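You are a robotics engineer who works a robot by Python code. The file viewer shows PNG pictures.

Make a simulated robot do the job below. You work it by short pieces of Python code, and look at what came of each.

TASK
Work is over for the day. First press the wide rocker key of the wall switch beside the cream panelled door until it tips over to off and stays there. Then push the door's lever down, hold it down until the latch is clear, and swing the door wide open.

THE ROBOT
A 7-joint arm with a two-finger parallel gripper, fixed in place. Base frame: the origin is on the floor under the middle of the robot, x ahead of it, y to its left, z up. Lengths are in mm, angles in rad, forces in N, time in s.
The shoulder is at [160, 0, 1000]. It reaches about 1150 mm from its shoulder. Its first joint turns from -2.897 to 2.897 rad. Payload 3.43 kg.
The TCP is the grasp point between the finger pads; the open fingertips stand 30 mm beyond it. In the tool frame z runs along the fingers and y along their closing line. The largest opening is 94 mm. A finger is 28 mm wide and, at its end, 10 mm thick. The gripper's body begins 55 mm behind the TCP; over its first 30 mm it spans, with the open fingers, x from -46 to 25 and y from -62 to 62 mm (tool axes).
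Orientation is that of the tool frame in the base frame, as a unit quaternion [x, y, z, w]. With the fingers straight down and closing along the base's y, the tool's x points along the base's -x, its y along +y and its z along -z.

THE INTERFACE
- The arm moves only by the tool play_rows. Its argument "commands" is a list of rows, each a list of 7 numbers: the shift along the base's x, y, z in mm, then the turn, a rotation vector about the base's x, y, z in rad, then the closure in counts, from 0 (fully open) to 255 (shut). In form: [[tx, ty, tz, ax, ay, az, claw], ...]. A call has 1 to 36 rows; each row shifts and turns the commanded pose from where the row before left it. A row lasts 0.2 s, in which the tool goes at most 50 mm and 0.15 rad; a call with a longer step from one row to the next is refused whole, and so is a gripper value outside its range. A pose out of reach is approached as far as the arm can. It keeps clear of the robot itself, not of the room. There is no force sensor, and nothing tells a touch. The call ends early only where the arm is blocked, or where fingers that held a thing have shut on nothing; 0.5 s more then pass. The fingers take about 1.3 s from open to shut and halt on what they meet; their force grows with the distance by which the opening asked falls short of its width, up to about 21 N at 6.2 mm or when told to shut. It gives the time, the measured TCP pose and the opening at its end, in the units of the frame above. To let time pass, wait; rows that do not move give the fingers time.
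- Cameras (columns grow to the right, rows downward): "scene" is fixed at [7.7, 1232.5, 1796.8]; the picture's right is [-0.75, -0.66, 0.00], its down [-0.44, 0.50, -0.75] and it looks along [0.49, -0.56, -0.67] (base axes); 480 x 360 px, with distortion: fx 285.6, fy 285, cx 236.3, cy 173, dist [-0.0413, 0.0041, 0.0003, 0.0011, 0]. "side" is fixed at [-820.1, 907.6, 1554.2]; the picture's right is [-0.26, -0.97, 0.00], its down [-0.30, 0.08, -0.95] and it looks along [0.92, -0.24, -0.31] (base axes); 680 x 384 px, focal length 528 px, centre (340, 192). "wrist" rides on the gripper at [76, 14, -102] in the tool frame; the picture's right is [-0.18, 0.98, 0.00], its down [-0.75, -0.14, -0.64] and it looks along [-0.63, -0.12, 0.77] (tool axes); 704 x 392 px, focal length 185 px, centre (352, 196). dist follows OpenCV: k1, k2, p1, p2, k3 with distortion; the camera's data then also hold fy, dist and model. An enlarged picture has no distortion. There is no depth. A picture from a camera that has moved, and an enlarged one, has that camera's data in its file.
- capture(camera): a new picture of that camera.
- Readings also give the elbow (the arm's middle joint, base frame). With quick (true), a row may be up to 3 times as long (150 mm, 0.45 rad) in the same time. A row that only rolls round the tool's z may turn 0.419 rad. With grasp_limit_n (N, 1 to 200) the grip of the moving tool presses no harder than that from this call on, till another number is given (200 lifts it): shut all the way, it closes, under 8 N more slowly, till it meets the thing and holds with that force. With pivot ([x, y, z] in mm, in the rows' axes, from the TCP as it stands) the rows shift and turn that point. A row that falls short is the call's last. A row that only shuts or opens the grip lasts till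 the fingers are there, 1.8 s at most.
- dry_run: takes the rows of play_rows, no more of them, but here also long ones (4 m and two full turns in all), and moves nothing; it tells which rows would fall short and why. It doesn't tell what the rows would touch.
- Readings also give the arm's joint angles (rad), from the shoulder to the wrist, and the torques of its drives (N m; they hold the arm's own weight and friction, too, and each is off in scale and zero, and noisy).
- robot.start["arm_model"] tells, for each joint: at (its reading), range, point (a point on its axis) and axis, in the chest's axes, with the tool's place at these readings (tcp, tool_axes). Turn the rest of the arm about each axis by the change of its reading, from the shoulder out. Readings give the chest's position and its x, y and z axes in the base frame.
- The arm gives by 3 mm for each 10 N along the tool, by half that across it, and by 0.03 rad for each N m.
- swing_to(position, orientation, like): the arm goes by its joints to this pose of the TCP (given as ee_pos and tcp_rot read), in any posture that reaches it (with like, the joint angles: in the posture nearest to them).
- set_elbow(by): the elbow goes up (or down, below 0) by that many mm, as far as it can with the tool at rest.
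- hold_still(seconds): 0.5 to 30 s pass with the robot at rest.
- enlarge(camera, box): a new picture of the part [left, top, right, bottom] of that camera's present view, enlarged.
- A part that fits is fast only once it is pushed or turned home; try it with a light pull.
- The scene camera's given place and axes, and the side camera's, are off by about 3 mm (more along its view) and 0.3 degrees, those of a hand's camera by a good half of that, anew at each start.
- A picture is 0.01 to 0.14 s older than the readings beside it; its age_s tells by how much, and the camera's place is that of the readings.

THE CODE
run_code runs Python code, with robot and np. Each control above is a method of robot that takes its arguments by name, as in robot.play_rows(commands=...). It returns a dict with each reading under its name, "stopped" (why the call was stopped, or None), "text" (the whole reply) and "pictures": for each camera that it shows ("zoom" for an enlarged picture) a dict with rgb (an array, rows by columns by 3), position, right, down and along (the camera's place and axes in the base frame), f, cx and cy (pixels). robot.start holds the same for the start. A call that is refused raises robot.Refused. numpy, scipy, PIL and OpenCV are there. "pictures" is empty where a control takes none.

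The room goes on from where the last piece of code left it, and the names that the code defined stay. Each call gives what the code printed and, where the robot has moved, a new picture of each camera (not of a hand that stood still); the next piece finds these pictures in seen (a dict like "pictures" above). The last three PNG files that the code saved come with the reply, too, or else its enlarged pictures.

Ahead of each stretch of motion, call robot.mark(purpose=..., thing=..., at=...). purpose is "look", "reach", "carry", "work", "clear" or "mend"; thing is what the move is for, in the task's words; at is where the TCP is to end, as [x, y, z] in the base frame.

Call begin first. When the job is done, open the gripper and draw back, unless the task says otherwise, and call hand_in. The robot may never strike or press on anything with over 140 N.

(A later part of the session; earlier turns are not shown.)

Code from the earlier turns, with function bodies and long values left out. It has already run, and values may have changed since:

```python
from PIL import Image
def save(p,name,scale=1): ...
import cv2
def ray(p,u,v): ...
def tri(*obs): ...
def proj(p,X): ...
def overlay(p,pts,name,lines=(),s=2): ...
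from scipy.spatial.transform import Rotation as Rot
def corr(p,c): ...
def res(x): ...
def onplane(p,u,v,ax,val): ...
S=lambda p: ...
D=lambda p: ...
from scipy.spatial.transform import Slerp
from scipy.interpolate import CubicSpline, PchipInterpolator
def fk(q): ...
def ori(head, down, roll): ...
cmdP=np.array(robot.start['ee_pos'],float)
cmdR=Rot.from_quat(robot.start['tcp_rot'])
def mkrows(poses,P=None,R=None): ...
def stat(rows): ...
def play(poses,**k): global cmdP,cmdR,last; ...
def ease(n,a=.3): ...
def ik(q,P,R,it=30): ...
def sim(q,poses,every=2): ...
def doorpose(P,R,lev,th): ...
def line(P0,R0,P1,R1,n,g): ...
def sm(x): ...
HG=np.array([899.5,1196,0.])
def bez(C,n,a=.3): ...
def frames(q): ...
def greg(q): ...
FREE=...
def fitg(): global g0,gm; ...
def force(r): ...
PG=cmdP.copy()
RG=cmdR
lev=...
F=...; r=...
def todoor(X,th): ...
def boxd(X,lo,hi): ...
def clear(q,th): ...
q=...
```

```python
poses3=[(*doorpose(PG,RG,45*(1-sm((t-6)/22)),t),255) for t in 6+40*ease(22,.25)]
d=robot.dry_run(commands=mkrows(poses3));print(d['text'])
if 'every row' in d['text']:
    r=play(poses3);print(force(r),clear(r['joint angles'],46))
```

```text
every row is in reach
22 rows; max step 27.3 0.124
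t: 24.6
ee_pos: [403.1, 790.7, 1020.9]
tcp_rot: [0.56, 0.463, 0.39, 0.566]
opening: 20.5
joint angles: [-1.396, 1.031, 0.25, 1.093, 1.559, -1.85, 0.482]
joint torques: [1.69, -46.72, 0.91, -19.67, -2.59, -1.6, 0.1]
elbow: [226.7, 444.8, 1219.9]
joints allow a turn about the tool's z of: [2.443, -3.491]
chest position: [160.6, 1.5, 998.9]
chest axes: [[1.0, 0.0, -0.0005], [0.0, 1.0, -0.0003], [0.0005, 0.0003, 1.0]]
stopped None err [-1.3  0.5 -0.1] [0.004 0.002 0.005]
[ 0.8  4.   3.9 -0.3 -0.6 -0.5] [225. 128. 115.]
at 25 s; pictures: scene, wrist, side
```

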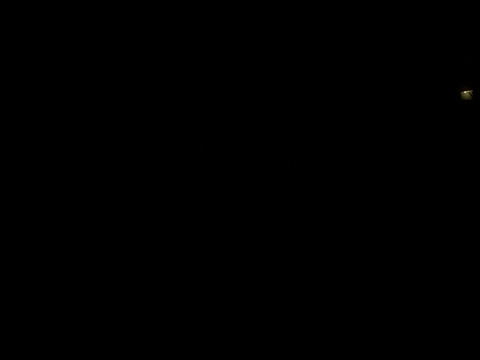

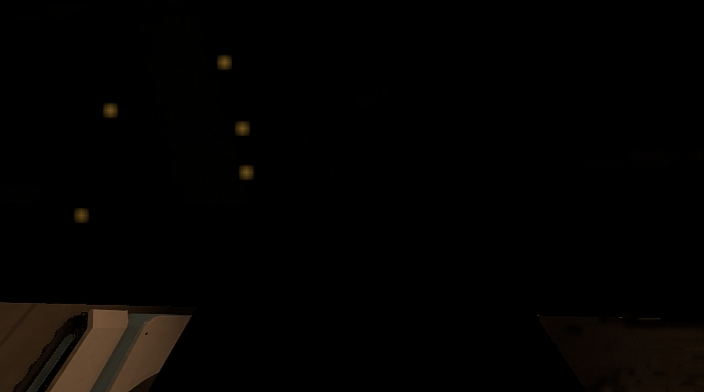

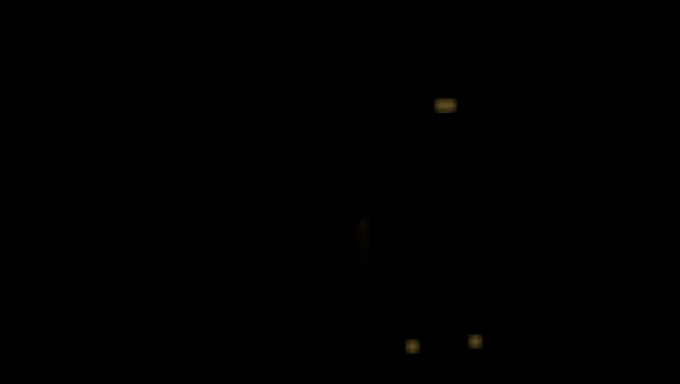

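```python
def boost(cam,n=1,g=.45,top=60):
    ps=[robot.capture(camera=cam)['pictures'][cam] for _ in range(n)];p=dict(ps[0])
    a=np.mean([x['rgb'].astype(float) for x in ps],0);a=cv2.GaussianBlur(a,(0,0),1.0)
    p['rgb']=(255*np.clip(a/top,0,1)**g).astype('uint8');return p
def fromdoor(X,th): return HG+Rot.from_euler('z',-th,degrees=True).apply(X)
bw=boost('wrist');overlay(bw,[fromdoor([4,-779,z],46) for z in range(100,2000,50) if (fromdoor([4,-779,z],46)-bw['position'])@bw['along']>10],'a.png')
save(boost('scene',top=10),'b.png',2);save(boost('side',top=10),'c.png',2)
```

```text
at 25 s; pictures: a.png, b.png, c.png
```

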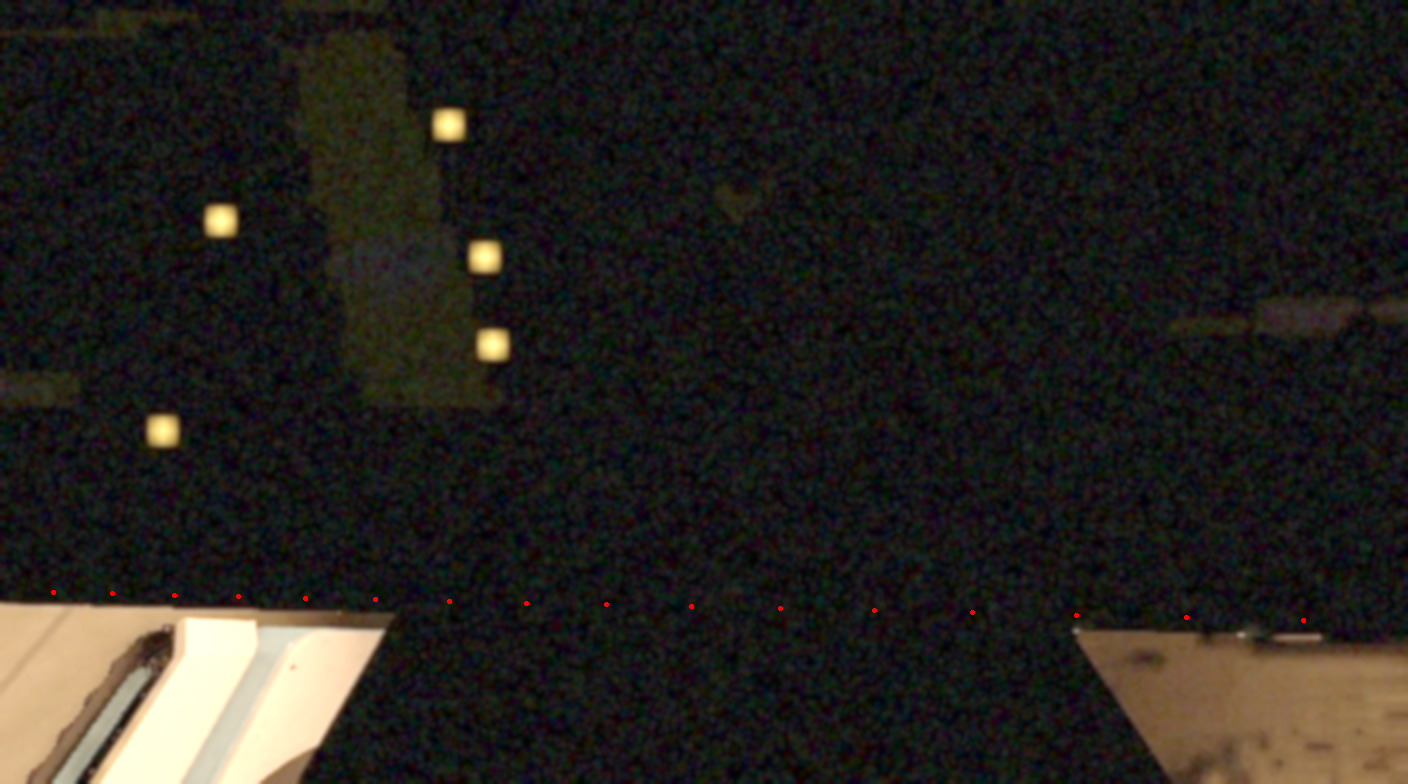

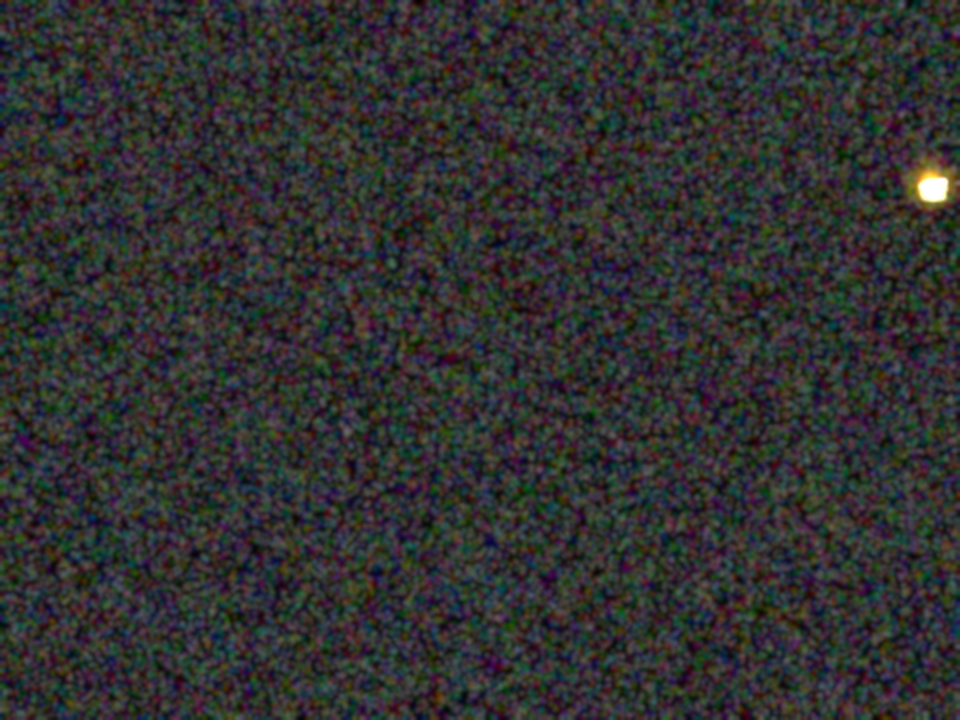

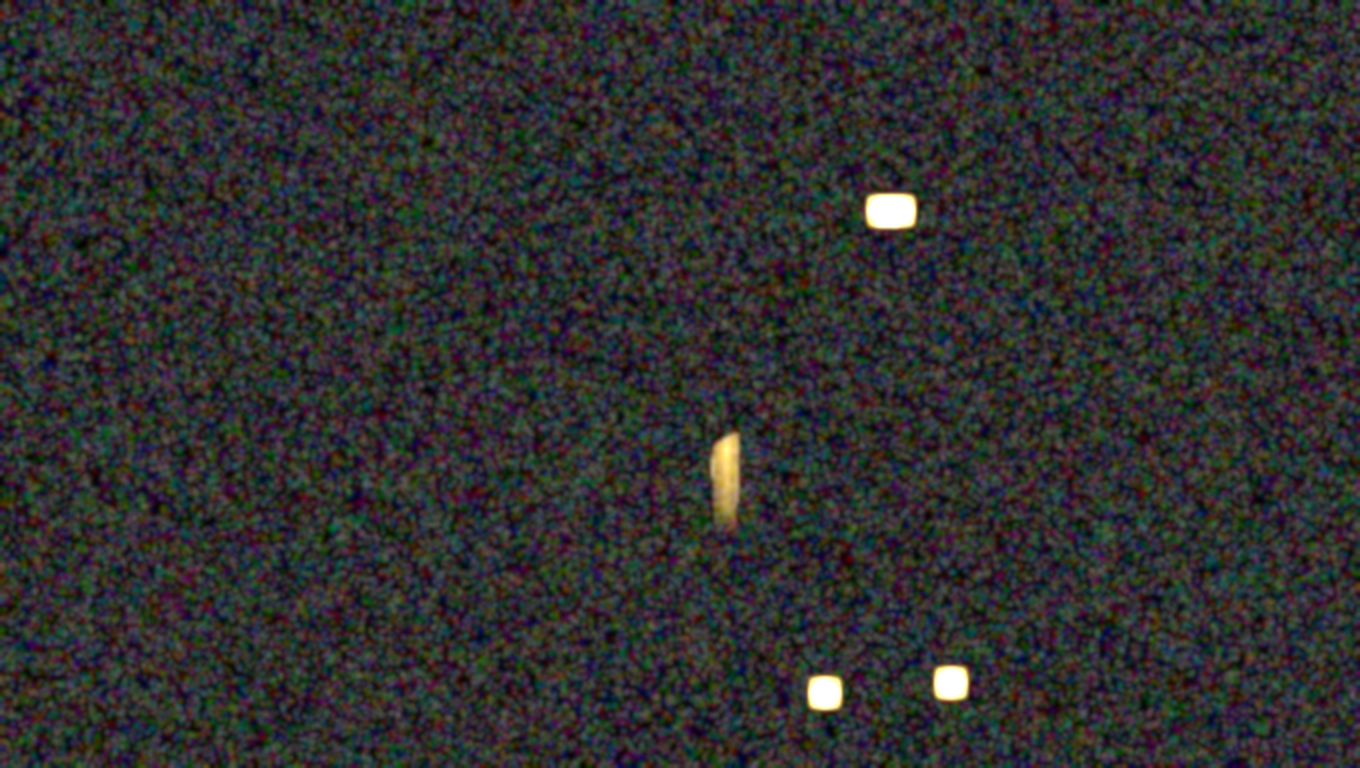

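```python
TH=46
Rp=ori(88,0,90);tipv=Rp.apply([14,0,30])
def pushpose(th,z=1130): return fromdoor([46,-725,z],th)-tipv
Pb=cmdP-cmdR.apply([0,0,55])
rel=[(cmdP.copy(),cmdR,110)]+line(cmdP,cmdR,Pb,cmdR,3,110)
WP=np.array([Pb,[295,770,1050],[258,660,1105],[292,560,1135],[375,530,1138],[428,580,1132]]);HD=[0,.12,.42,.72,.94,1]
L=np.r_[0,np.cumsum(np.linalg.norm(np.diff(WP,axis=0),axis=1))];L/=L[-1]
cs=CubicSpline(L,WP,bc_type='natural');hs=PchipInterpolator(L,HD);sl=Slerp([0,1],Rot.concatenate([cmdR,Rp]))
around=[(cs(s),sl(float(np.clip(hs(s),0,1))),110+145*sm((s-.2)/.6)) for s in ease(19,.2)]
push=[(pushpose(t),Rp,255) for t in np.linspace(46,88,12)]
GP=np.array([[a,b,c] for a in(-14,14) for b in(-37,0,37) for c in(30,0,-30)]+[[a,b,c] for a in(-46,25) for b in(-62,0,62) for c in(-55,-85,-120)]+[[76+a,14+b,-102+c] for a in(-22,22) for b in(-22,22) for c in(-22,22)])
def gclear(P,R,th):
    X=todoor(P+R.apply(GP),th);return round(boxd(X,[0,-782,0],[50,0,2100]).min()),round(boxd(X,[-62,-735,1005],[115,-600,1035]).min())
q=np.array(r['joint angles'])
for P,R,g in rel+around:
    q,e=ik(q,P,R);print(P.round(),q.round(2),round(e,1),clear(q,TH),gclear(P,R,TH))
q=sim(q,push,2)
stat(mkrows(rel+around));print(robot.dry_run(commands=mkrows(rel+around+push))['text'])
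```

```text
[ 404.  790. 1021.] [-1.4   1.04  0.25  1.09  1.56 -1.85  0.48] 0.0 [223. 126. 114.] (19, 0)
[ 389.  795. 1022.] [-1.41  1.04  0.25  1.07  1.56 -1.87  0.47] 0.0 [226. 134. 125.] (33, 0)
[ 367.  801. 1023.] [-1.44  1.06  0.25  1.04  1.57 -1.89  0.46] 0.0 [232. 146. 141.] (53, 0)
[ 352.  805. 1024.] [-1.46  1.07  0.26  1.02  1.57 -1.91  0.45] 0.0 [236. 155. 152.] (67, 5)
[ 347.  803. 1026.] [-1.46  1.05  0.26  1.05  1.57 -1.91  0.46] 0.1 [239. 159. 156.] (68, 6)
[ 332.  796. 1032.] [-1.47  1.01  0.27  1.13  1.56 -1.89  0.5 ] 0.0 [248. 171. 167.] (73, 11)
[ 312.  784. 1041.] [-1.48  0.95  0.29  1.24  1.55 -1.85  0.54] 0.0 [263. 189. 184.] (79, 17)
[ 292.  767. 1052.] [-1.48  0.87  0.31  1.37  1.53 -1.81  0.59] 0.0 [281. 210. 204.] (82, 20)
[ 277.  747. 1064.] [-1.48  0.79  0.33  1.52  1.49 -1.75  0.64] 0.0 [301. 233. 222.] (78, 22)
[ 267.  722. 1077.] [-1.46  0.7   0.35  1.67  1.44 -1.67  0.69] 0.0 [326. 258. 241.] (70, 36)
[ 261.  696. 1090.] [-1.44  0.6   0.37  1.82  1.37 -1.59  0.75] 0.0 [354. 285. 258.] (58, 49)
[ 258.  668. 1102.] [-1.41  0.51  0.39  1.96  1.29 -1.5   0.8 ] 0.0 [387. 313. 271.] (48, 69)
[ 259.  639. 1113.] [-1.38  0.41  0.4   2.1   1.18 -1.4   0.86] 0.0 [423. 342. 279.] (45, 91)
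[ 264.  611. 1122.] [-1.32  0.31  0.4   2.23  1.04 -1.29  0.95] 0.0 [464. 375. 288.] (51, 111)
[ 274.  585. 1129.] [-1.26  0.22  0.39  2.34  0.85 -1.17  1.06] 0.1 [504. 407. 296.] (60, 124)
[ 291.  561. 1135.] [-1.17  0.14  0.36  2.43  0.59 -1.07  1.2 ] 0.0 [539. 435. 297.] (63, 128)
[ 316.  542. 1138.] [-1.06  0.1   0.31  2.49  0.25 -1.    1.4 ] 0.0 [563. 452. 297.] (61, 125)
[ 344.  530. 1139.] [-0.95  0.09  0.25  2.5  -0.14 -1.    1.62] 0.0 [567. 455. 296.] (61, 115)
[ 372.  529. 1138.] [-0.87  0.12  0.2   2.46 -0.41 -1.03  1.76] 0.0 [555. 446. 292.] (56, 100)
[ 396.  542. 1136.] [-0.83  0.17  0.18  2.4  -0.55 -1.05  1.83] 0.0 [535. 428. 279.] (46, 81)
[ 413.  560. 1134.] [-0.81  0.22  0.18  2.34 -0.63 -1.05  1.87] 0.0 [515. 409. 263.] (39, 67)
[ 424.  575. 1133.] [-0.81  0.25  0.17  2.29 -0.66 -1.05  1.89] 0.0 [502. 396. 251.] (36, 61)
[ 428.  580. 1132.] [-0.81  0.26  0.17  2.28 -0.66 -1.04  1.89] 0.0 [498. 392. 247.] (35, 60)
0 [ 423.  629. 1130.] [-0.86  0.33  0.2   2.19 -0.6  -0.99  1.86] 0.0 [ 284.  156. 1459.]
2 [ 356.  699. 1130.] [-1.    0.38  0.25  2.1  -0.39 -0.91  1.72] 0.0 [ 272.  194. 1448.]
4 [ 299.  777. 1130.] [-1.13  0.47  0.27  1.95 -0.22 -0.83  1.6 ] 0.0 [ 261.  243. 1426.]
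6 [ 253.  862. 1130.] [-1.25  0.59  0.26  1.74 -0.1  -0.73  1.5 ] 0.0 [ 248.  299. 1392.]
8 [ 218.  952. 1130.] [-1.35  0.73  0.24  1.46 -0.01 -0.6   1.42] 0.0 [ 230.  358. 1343.]
10 [ 196. 1046. 1130.] [-1.44  0.92  0.2   1.08  0.06 -0.42  1.35] 0.1 [ 207.  420. 1268.]
11 [ 189. 1094. 1130.] [-1.49  1.05  0.16  0.81  0.11 -0.29  1.32] 0.0 [ 192.  453. 1211.]
23 rows; max step 31.4 0.148
every row is in reach
at 25 s; pictures: scene, wrist, side
```

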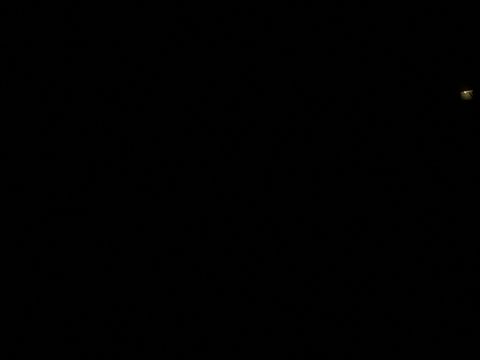

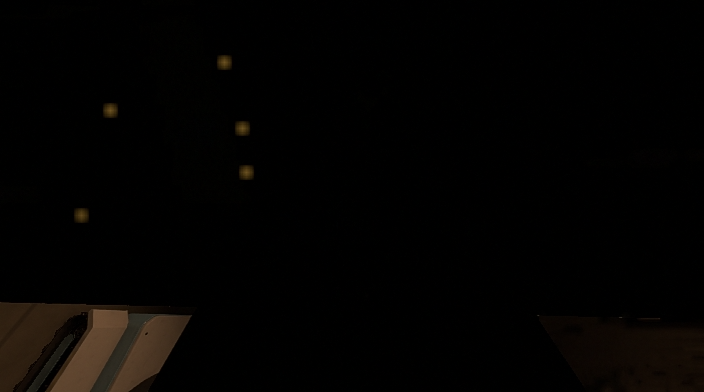

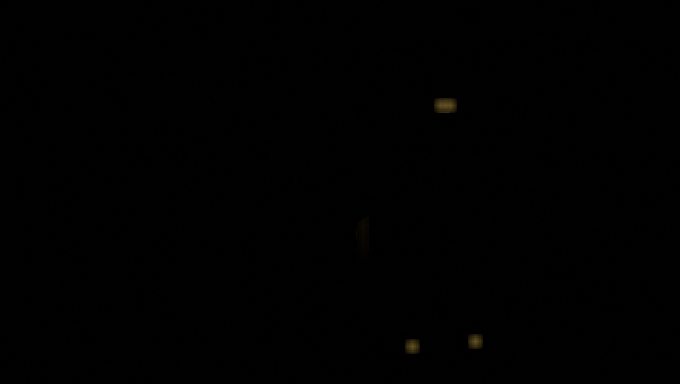

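```python
Pb=cmdP-cmdR.apply([0,0,62])
rel=[(cmdP.copy(),cmdR,110)]+line(cmdP,cmdR,Pb,cmdR,3,110)
robot.mark(purpose='clear',thing="door's lever",at=[float(v) for v in Pb])
r=play(rel);print(force(r))
def edgepic(th,name='a.png',xs=(4,),top=60):
    bw=boost('wrist',top=top);overlay(bw,[fromdoor([x,-782,z],th) for x in xs for z in range(100,2000,50) if (fromdoor([x,-782,z],th)-bw['position'])@bw['along']>10],name);return bw
bw=edgepic(46)
```

```text
4 rows; max step 26.4 0.0
t: 26.6
ee_pos: [342.7, 807.2, 1025.6]
tcp_rot: [0.56, 0.463, 0.39, 0.566]
opening: 53.1
joint angles: [-1.55, 1.052, 0.082, 1.014, 1.703, -1.838, 0.443]
joint torques: [0.97, -42.5, -0.76, -16.33, -1.22, -1.04, 0.21]
elbow: [165.3, 454.5, 1209.1]
joints allow a turn about the tool's z of: [2.618, -3.316]
chest position: [160.6, 1.3, 998.9]
chest axes: [[1.0, 0.0, -0.0003], [0.0, 1.0, -0.0001], [0.0003, 0.0001, 1.0]]
stopped None err [-2.3 -0.2  1.4] [0.004 0.002 0.005]
[-0.5  0.3 -2.8 -0.1 -0.5 -0.1]
at 27 s; pictures: scene, wrist, side, a.png
```

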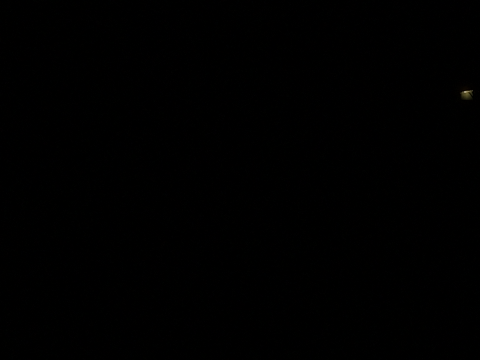

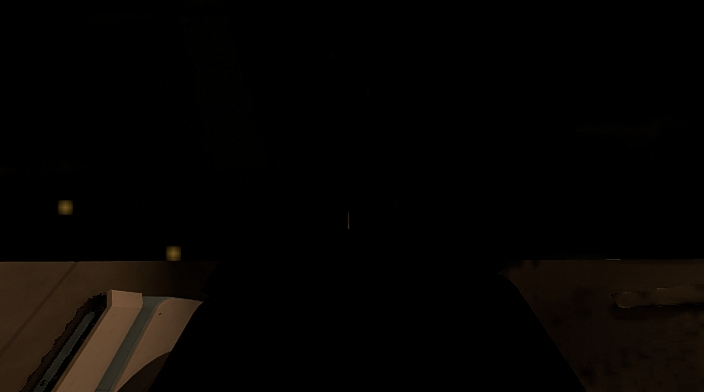

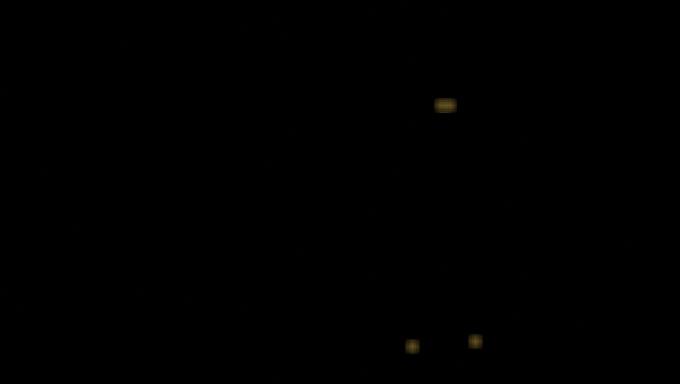

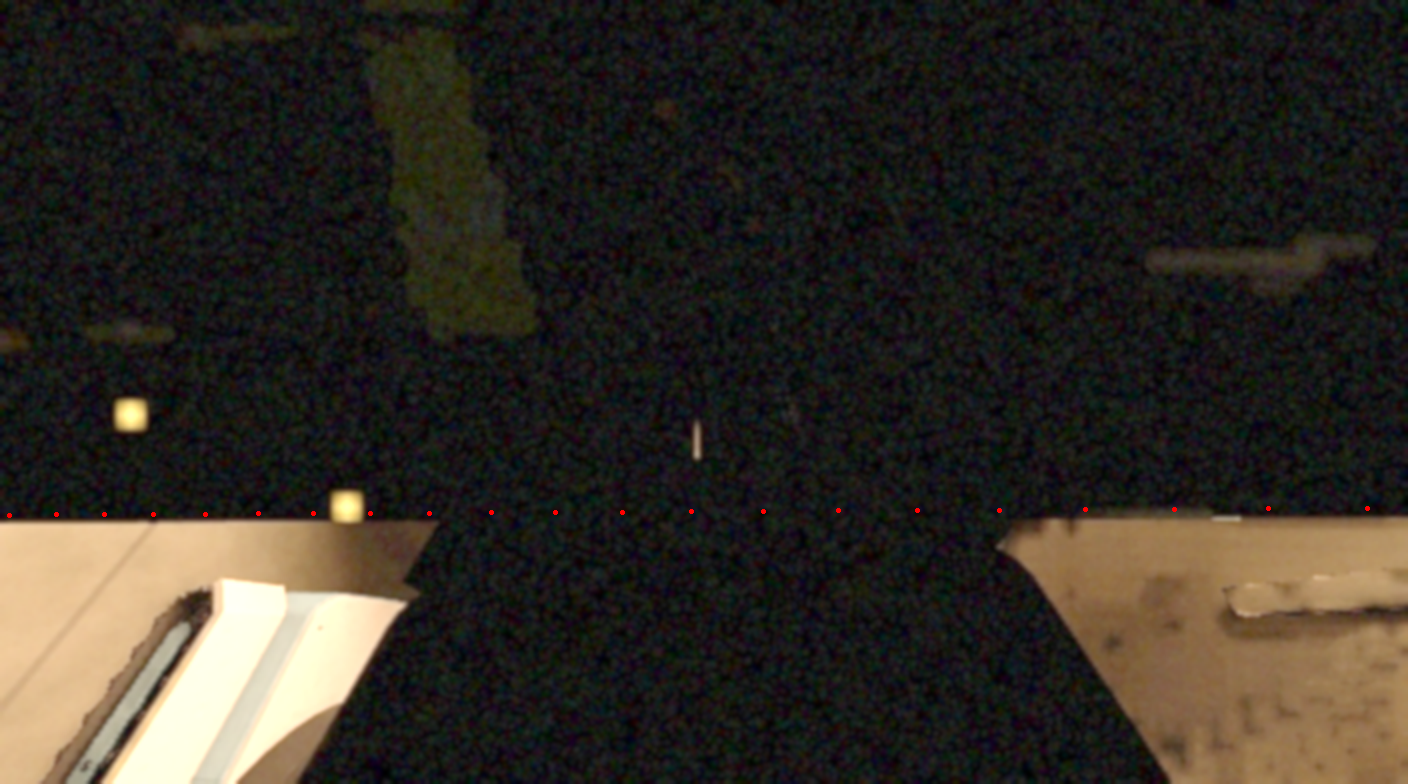

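```python
FREE.append((r['joint angles'],r['joint torques']))
WP=np.array([cmdP,[287,770,1052],[250,660,1105],[287,556,1135],[373,526,1138],[428,577,1132]])
L=np.r_[0,np.cumsum(np.linalg.norm(np.diff(WP,axis=0),axis=1))];L/=L[-1]
cs=CubicSpline(L,WP,bc_type='natural');hs=PchipInterpolator(L,HD);sl=Slerp([0,1],Rot.concatenate([cmdR,Rp]))
around=[(cs(s),sl(float(np.clip(hs(s),0,1))),110+145*sm((s-.2)/.6)) for s in ease(20,.2)]
d=robot.dry_run(commands=mkrows(around));print(d['text'],min(gclear(P,R,46.3)[0] for P,R,g in around))
robot.mark(purpose='reach',thing="cream panelled door",at=[float(v) for v in WP[-1]])
if 'every row' in d['text']:
    r=play(around);print(force(r));bw=edgepic(46,xs=(4,46))
```

```text
every row is in reach 41
20 rows; max step 30.8 0.143
t: 30.9
ee_pos: [427.3, 576.5, 1133.7]
tcp_rot: [0.012, 0.709, 0.705, 0.011]
opening: 0.0
joint angles: [-1.025, 0.25, -0.07, 2.278, -0.675, -1.072, 1.953]
joint torques: [1.17, -20.38, -0.9, -14.13, 0.49, -1.57, 0.14]
elbow: [248.3, 139.1, 1472.2]
joints allow a turn about the tool's z of: [1.047, -5.236]
chest position: [160.7, 1.3, 998.9]
chest axes: [[1.0, 0.0, -0.0004], [0.0, 1.0, 0.0], [0.0004, 0.0, 1.0]]
stopped None err [-0.7 -0.5  1.7] [-0.006  0.002  0.002]
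[-0.2 -1.1 -2.   0.3 -0.   0. ]
at 31 s; pictures: scene, wrist, side, a.png
```

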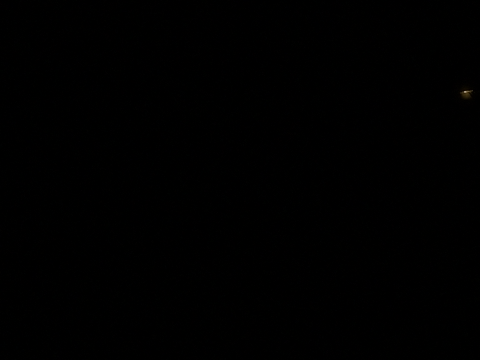

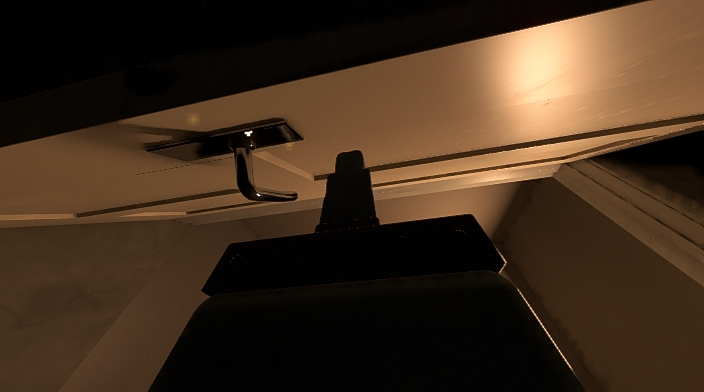

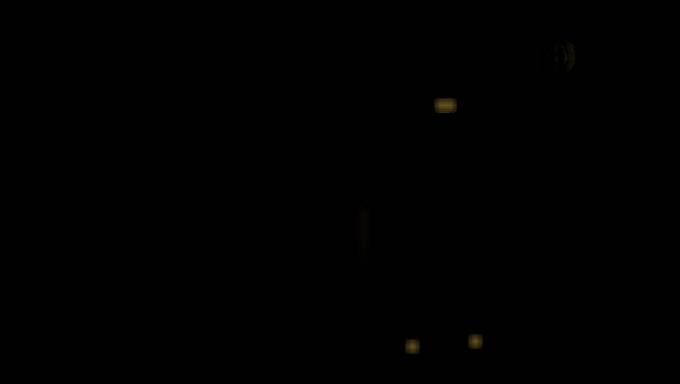

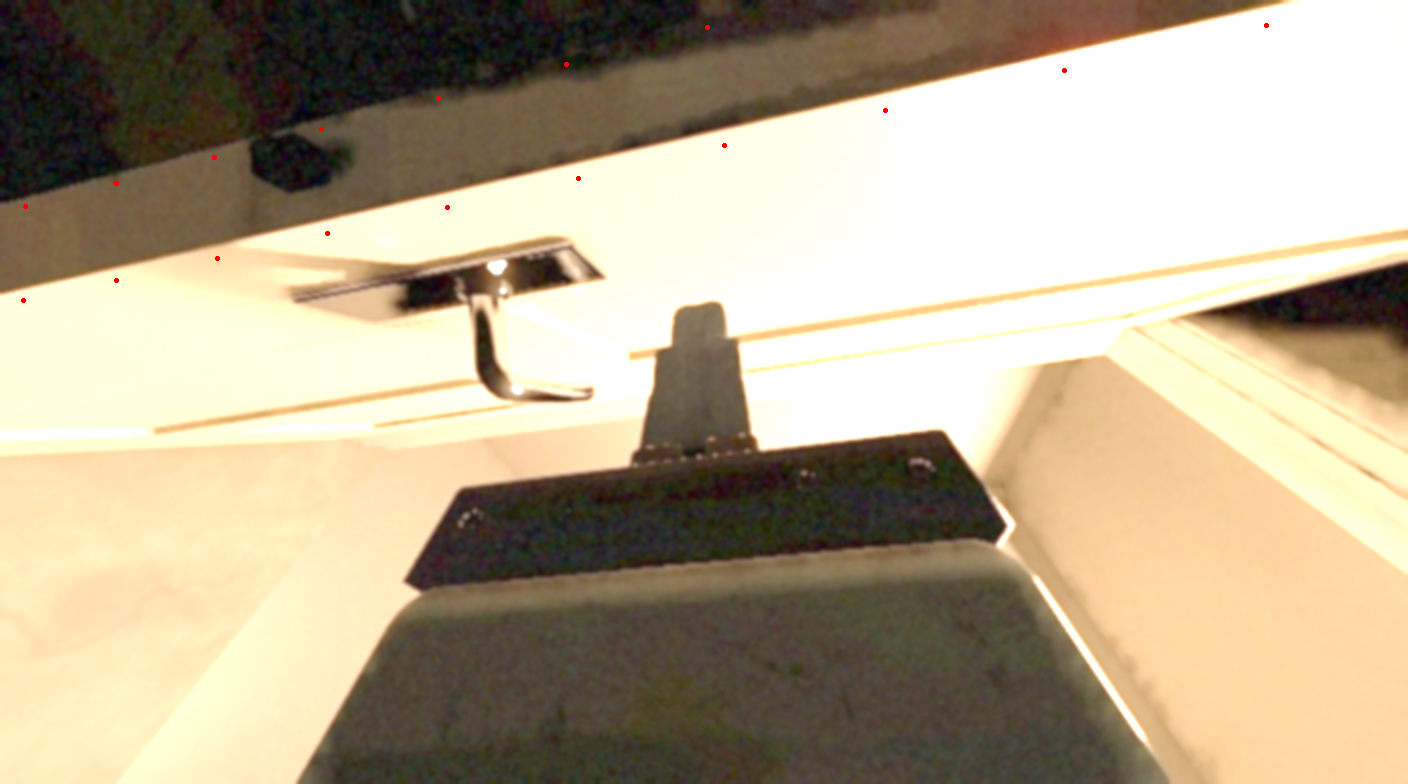

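```python
FREE.append((r['joint angles'],r['joint torques']));fitg()
def pushpose(th,z=1130): return fromdoor([40,-728,z],th)-tipv
Pc=pushpose(46);print(Pc,np.linalg.norm(Pc-cmdP))
poses=[(cmdP+(Pc-cmdP)*s,Rp,255) for s in (.2,.48,.72,.88,1)]
steps=np.array([.5,.7,1,1.3,1.6,1.8,2,2,2,2,2,2,1.8,1.6,1.4,1.2,1,.8,.6,.4,.3]);ths=46+np.cumsum(steps);print(ths[-1])
poses+=[(pushpose(t),Rp,255) for t in ths]
robot.mark(purpose='work',thing="cream panelled door",at=[float(v) for v in pushpose(86)])
r=play(poses);print(force(r));bw=edgepic(ths[-1],xs=(4,40),top=200)
```

```text
[ 1.263e+01 -5.300e+00  7.160e+00  6.000e-02  1.380e+00  1.230e+00
  2.800e+00 -2.400e-01 -9.000e-01  1.300e-01  1.000e-02  1.800e-01] 1.6
[ 416.55144685  631.04479653 1130.        ] 55.28028039900511
74.0
26 rows; max step 25.4 0.0
t: 36.5
ee_pos: [222.2, 926.1, 1132.9]
tcp_rot: [0.011, 0.71, 0.704, 0.012]
opening: 0.0
joint angles: [-1.47, 0.668, 0.038, 1.541, -0.061, -0.635, 1.595]
joint torques: [1.64, -34.8, 0.05, -17.89, -0.04, -1.55, 0.23]
elbow: [191.1, 342.5, 1363.8]
joints allow a turn about the tool's z of: [4.014, -3.142]
chest position: [160.5, 1.3, 998.9]
chest axes: [[1.0, 0.0, -0.0003], [0.0, 1.0, -0.0001], [0.0003, 0.0001, 1.0]]
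stopped None err [-1.5 -0.3  2.9] [-0.009 -0.001  0.002]
[ 0.8  3.7 -1.5  0.  -0.   0.3]
at 37 s; pictures: scene, wrist, side, a.png
```

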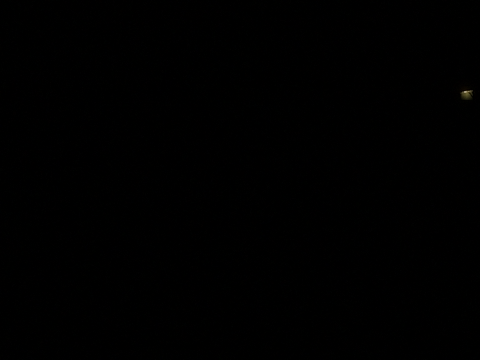

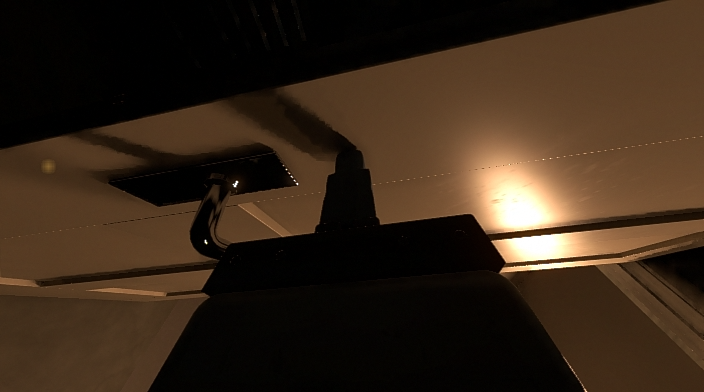

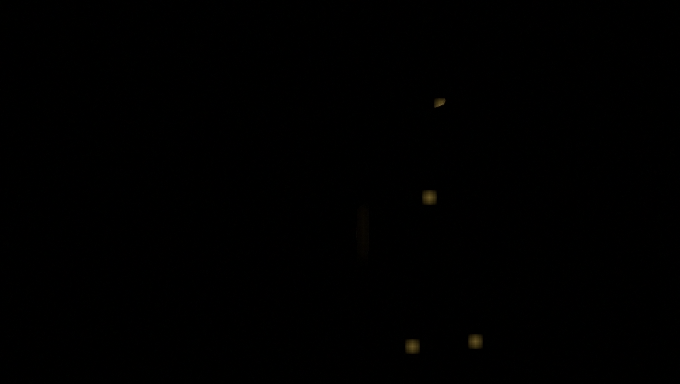

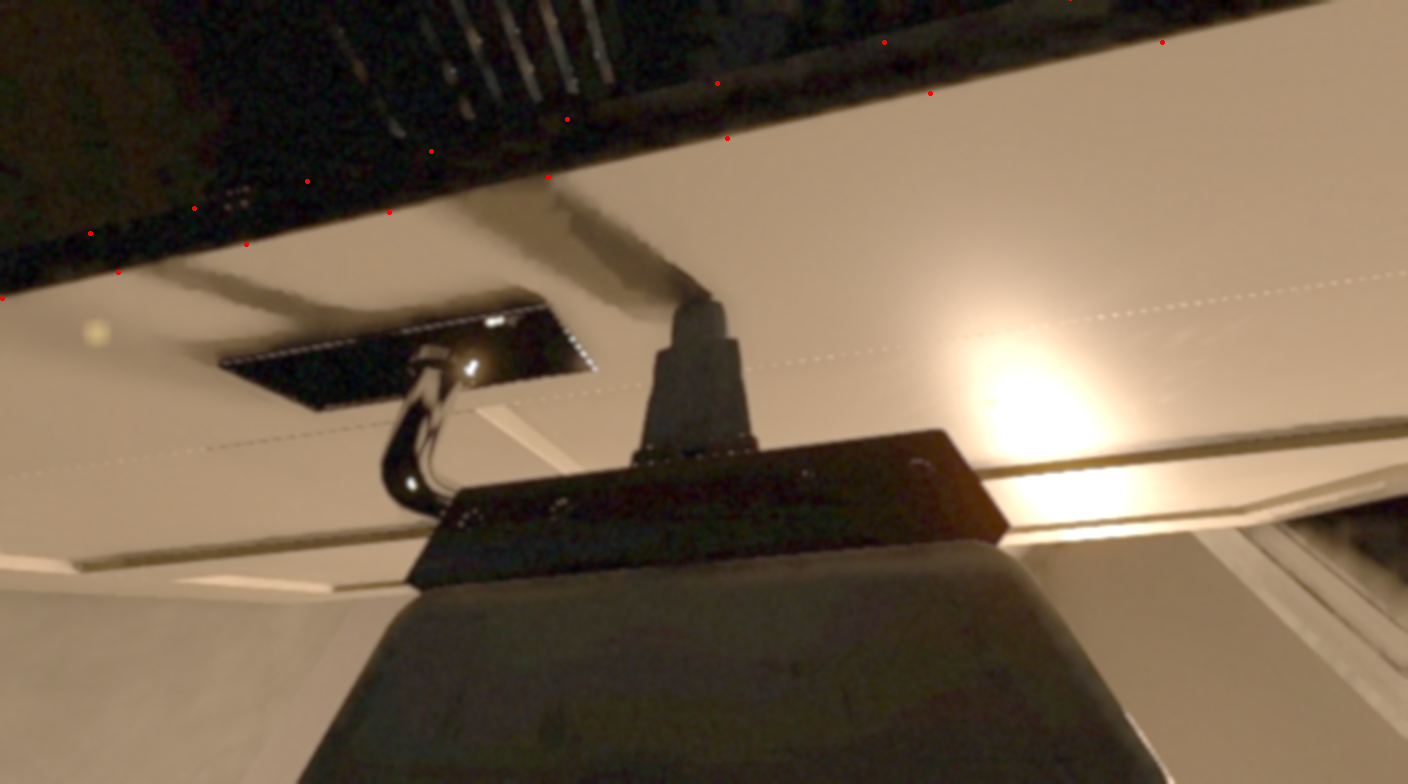

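```python
ps=[robot.capture(camera='wrist')['pictures']['wrist'] for _ in range(3)]
print('differs',np.abs(ps[0]['rgb'].astype(int)-ps[1]['rgb']).mean())
for uv in [(200,68),(170,18),(234,58),(250,52),(268,50),(287,46),(305,42),(296,0)]:
    o,d=ray(ps[0],*uv);print(uv,o,'head',np.degrees(np.arctan2(d[1],d[0])).round(1),'elev',np.degrees(np.arcsin(d[2])).round(1),'floor',onplane(ps[0],*uv,2,0),'y=1300',onplane(ps[0],*uv,1,1300))
a=cv2.GaussianBlur(np.mean([x['rgb'].astype(float) for x in ps],0),(0,0),1.2)
Image.fromarray((255*np.clip(a/8,0,1)**.7).astype('uint8')).resize((1408,784)).rotate(90,expand=True).save('a.png')
z=robot.enlarge(camera='wrist',box=[130,0,370,130])['pictures']['zoom']
a=cv2.GaussianBlur(z['rgb'].astype(float),(0,0),1.5)
Image.fromarray((255*np.clip(a/12,0,1)**.7).astype('uint8')).rotate(90,expand=True).save('b.png')
```

```text
differs 0.7806943800247371
(200, 68) [ 142.6  826.2 1146.5] head 89.9 elev -34.6 floor [ 146.6 2487.5    0. ] y=1300 [ 143.7 1300.   819.5]
(170, 18) [ 142.6  826.2 1146.5] head 99.2 elev -34.2 floor [-126.1 2491.7    0. ] y=1300 [  66.2 1300.   820.3]
(234, 58) [ 142.6  826.2 1146.5] head 90.1 elev -27.4 floor [ 137.  3035.1    0. ] y=1300 [ 141.4 1300.   900.6]
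(250, 52) [ 142.6  826.2 1146.5] head 90.5 elev -23.7 floor [ 119.7 3434.9    0. ] y=1300 [ 138.4 1300.   938.3]
(268, 50) [ 142.6  826.2 1146.5] head 90.1 elev -19.8 floor [ 139.4 4004.8    0. ] y=1300 [ 142.1 1300.   975.6]
(287, 46) [ 142.6  826.2 1146.5] head 89.9 elev -15.4 floor [ 147.8 4981.8    0. ] y=1300 [ 143.2 1300.  1015.8]
(305, 42) [ 142.6  826.2 1146.5] head 89.8 elev -11.1 floor [ 158.3 6644.7    0. ] y=1300 [ 143.9 1300.  1053.1]
(296, 0) [ 142.6  826.2 1146.5] head 96.7 elev -10.6 floor [-576.2 6924.1    0. ] y=1300 [  86.7 1300.  1057.4]
at 37 s; pictures: a.png, b.png
```

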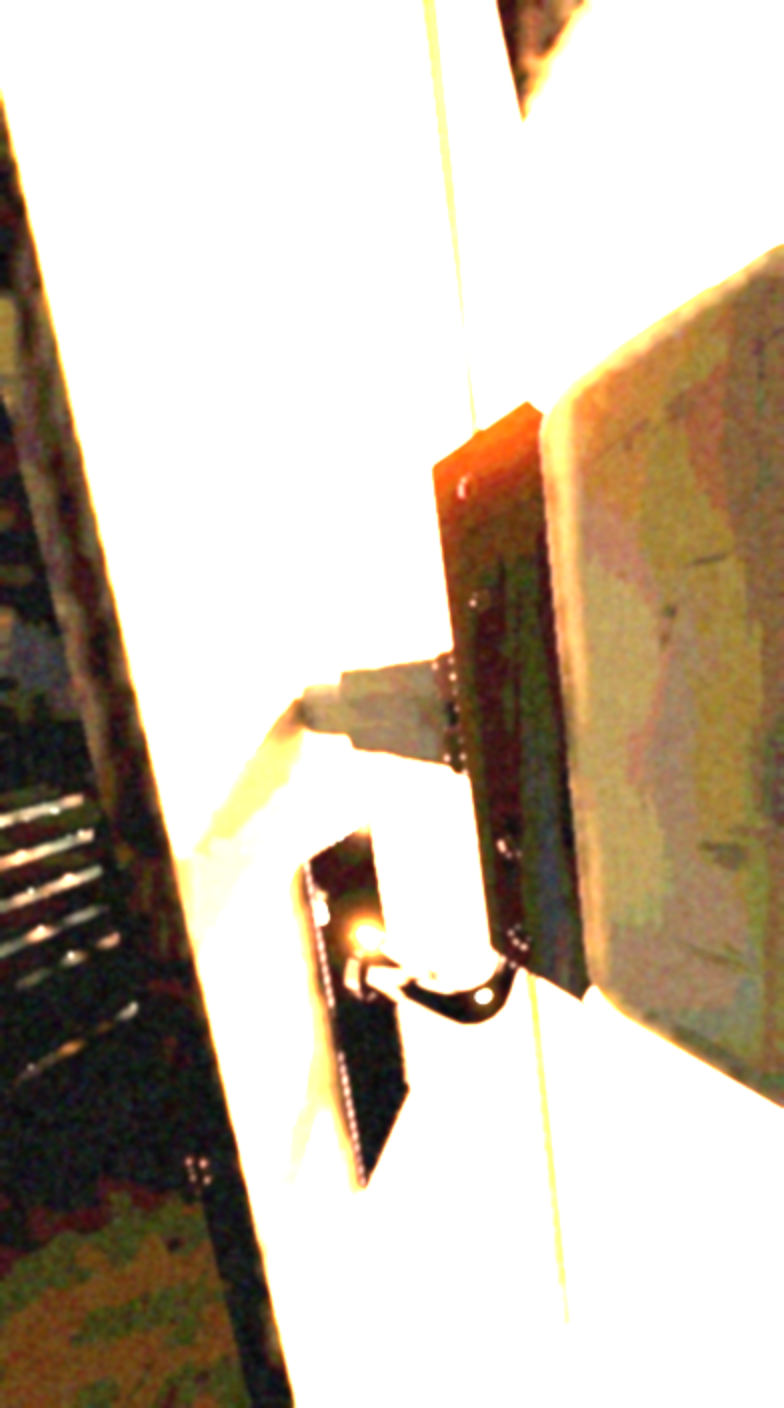

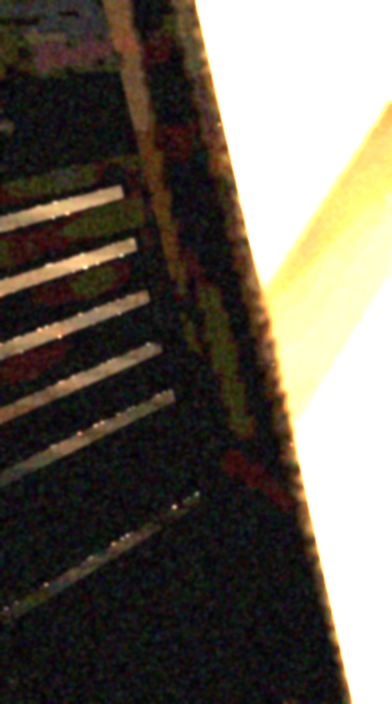

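```python
foot=onplane(ps[0],109,65,2,0);print('cabinet foot',foot)
poses=[(pushpose(74+13*s),Rp,255) for s in ease(15,.3)]
d=robot.dry_run(commands=mkrows(poses));print(d['text'])
if foot[1]>1500 and 'every row' in d['text']:
    r=play(poses);print(force(r));bw=edgepic(87,xs=(40,),top=200)
```

```text
cabinet foot [  56.7 1889.6    0. ]
every row is in reach
15 rows; max step 14.1 0.0
t: 40.0
ee_pos: [187.0, 1087.9, 1130.0]
tcp_rot: [0.012, 0.71, 0.704, 0.012]
opening: 0.0
joint angles: [-1.552, 1.025, -0.005, 0.841, 0.044, -0.29, 1.532]
joint torques: [1.16, -44.01, -1.33, -19.86, 0.07, -1.81, 0.14]
elbow: [170.0, 448.7, 1220.3]
joints allow a turn about the tool's z of: [4.014, -6.283]
chest position: [160.5, 1.4, 998.9]
chest axes: [[1.0, 0.0, -0.0003], [0.0, 1.0, -0.0002], [0.0003, 0.0002, 1.0]]
stopped None err [-0.5  0.4  0. ] [-0.008  0.     0.001]
[ 0.4 10.1 -0.5  0.  -0.1 -0.1]
at 40 s; pictures: scene, wrist, side, a.png
```

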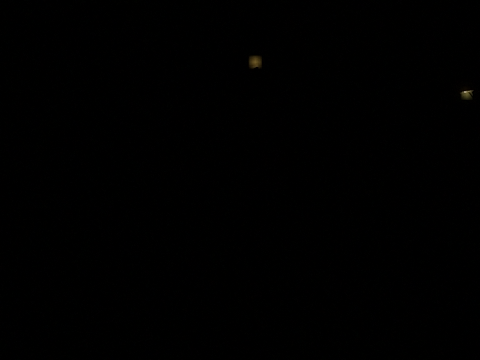

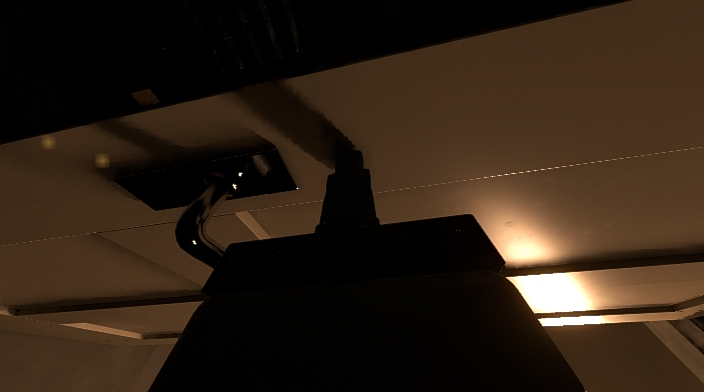

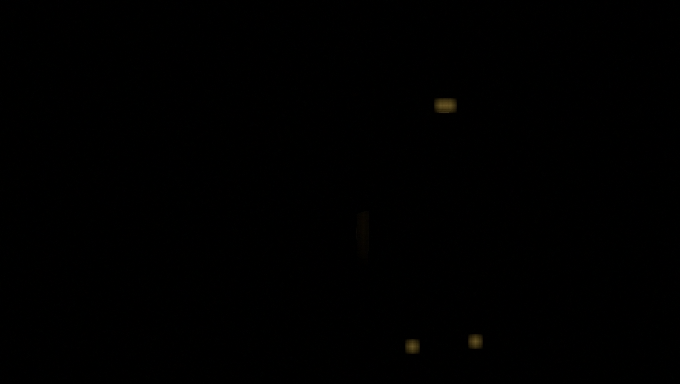

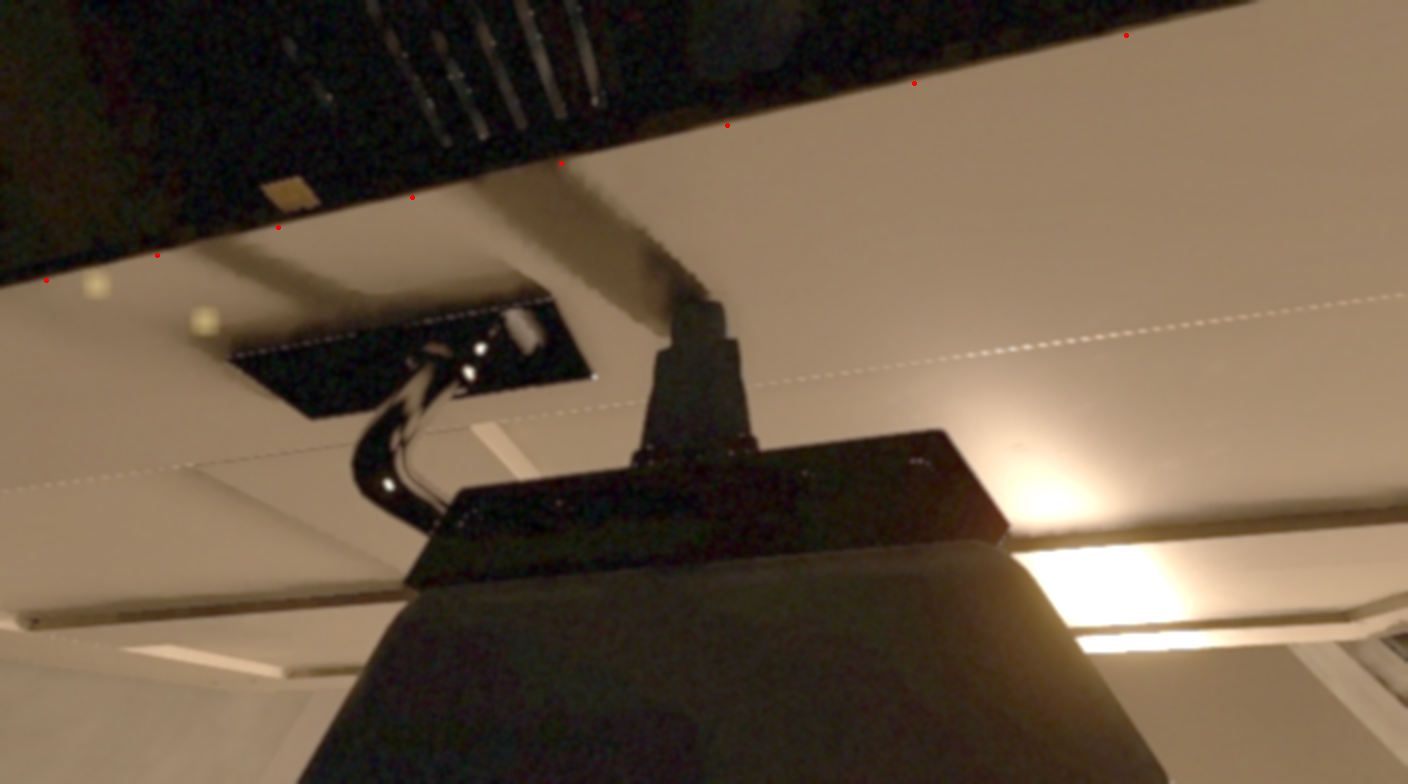

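```python
Pe=cmdP+[-5,-240,25]
robot.mark(purpose='clear',thing="cream panelled door",at=[float(v) for v in Pe])
r=play([(cmdP+(Pe-cmdP)*s,Rp,255*(1-sm((s-.1)/.6))) for s in ease(9)]);print(force(r))
import time;time.sleep(2)
bw=edgepic(87,xs=(40,),top=200)
```

```text
9 rows; max step 34.3 0.0
t: 42.3
ee_pos: [182.6, 847.0, 1155.7]
tcp_rot: [0.01, 0.707, 0.707, 0.014]
opening: 93.9
joint angles: [-1.545, 0.508, 0.005, 1.777, 0.019, -0.714, 1.548]
joint torques: [0.82, -29.85, -0.75, -16.91, 0.01, -1.62, 0.17]
elbow: [166.3, 280.2, 1413.2]
joints allow a turn about the tool's z of: [4.014, -1.047]
chest position: [160.5, 1.3, 998.9]
chest axes: [[1.0, 0.0, -0.0003], [0.0, 1.0, -0.0001], [0.0003, 0.0001, 1.0]]
stopped None err [ 0.1 -0.5  0.7] [-0.    -0.006  0.001]
[ 0.1  2.1 -1.9  0.1 -0.   0.1]
at 42 s; pictures: scene, wrist, side, a.png
```

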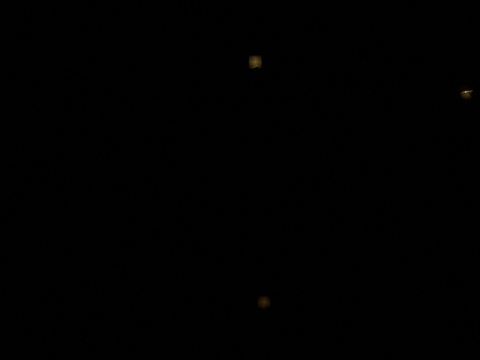

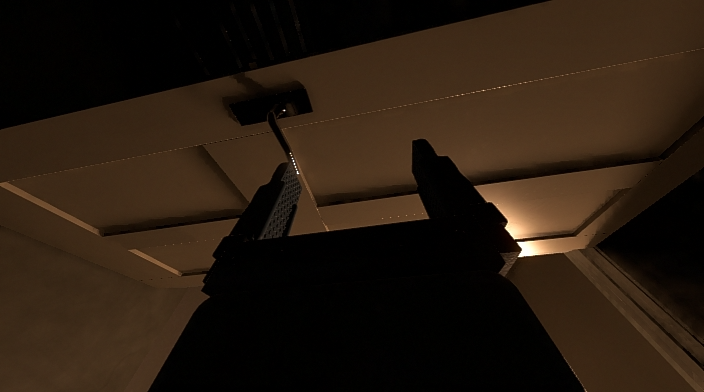

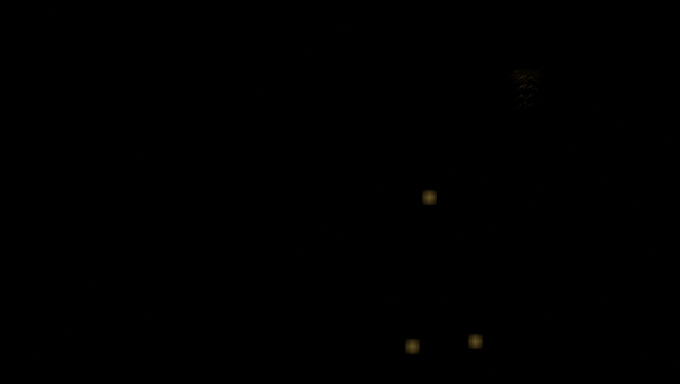

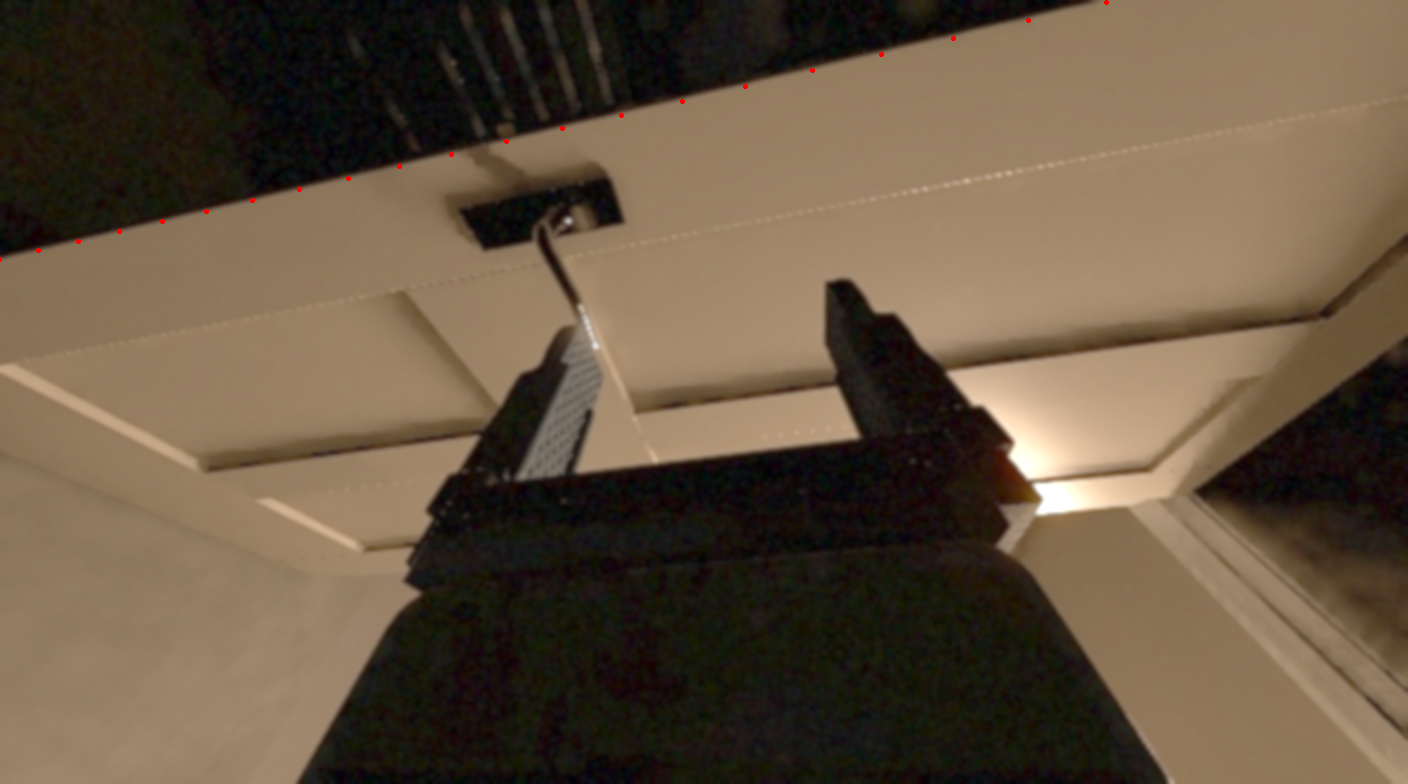

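```python
for uv,z in [((229,104),929),((242,124.5),929),((305,89),1077),((312,111),1077)]:
    X=onplane(bw,*uv,2,z);v=X-HG
    print(X,round(np.degrees(np.arctan2(-v[0],-v[1])+np.arcsin(43/np.linalg.norm(v[:2]))),1))
```

```text
[ 159.8 1116.1  929. ] 87.1
[ 199.5 1119.5  929. ] 87.3
[ 160.6 1110.3 1077. ] 86.7
[ 197.9 1111.6 1077. ] 86.6
at 42 s; pictures: none, as the robot has not moved
```

Request:
hand_in()

```text
Handed in.
```

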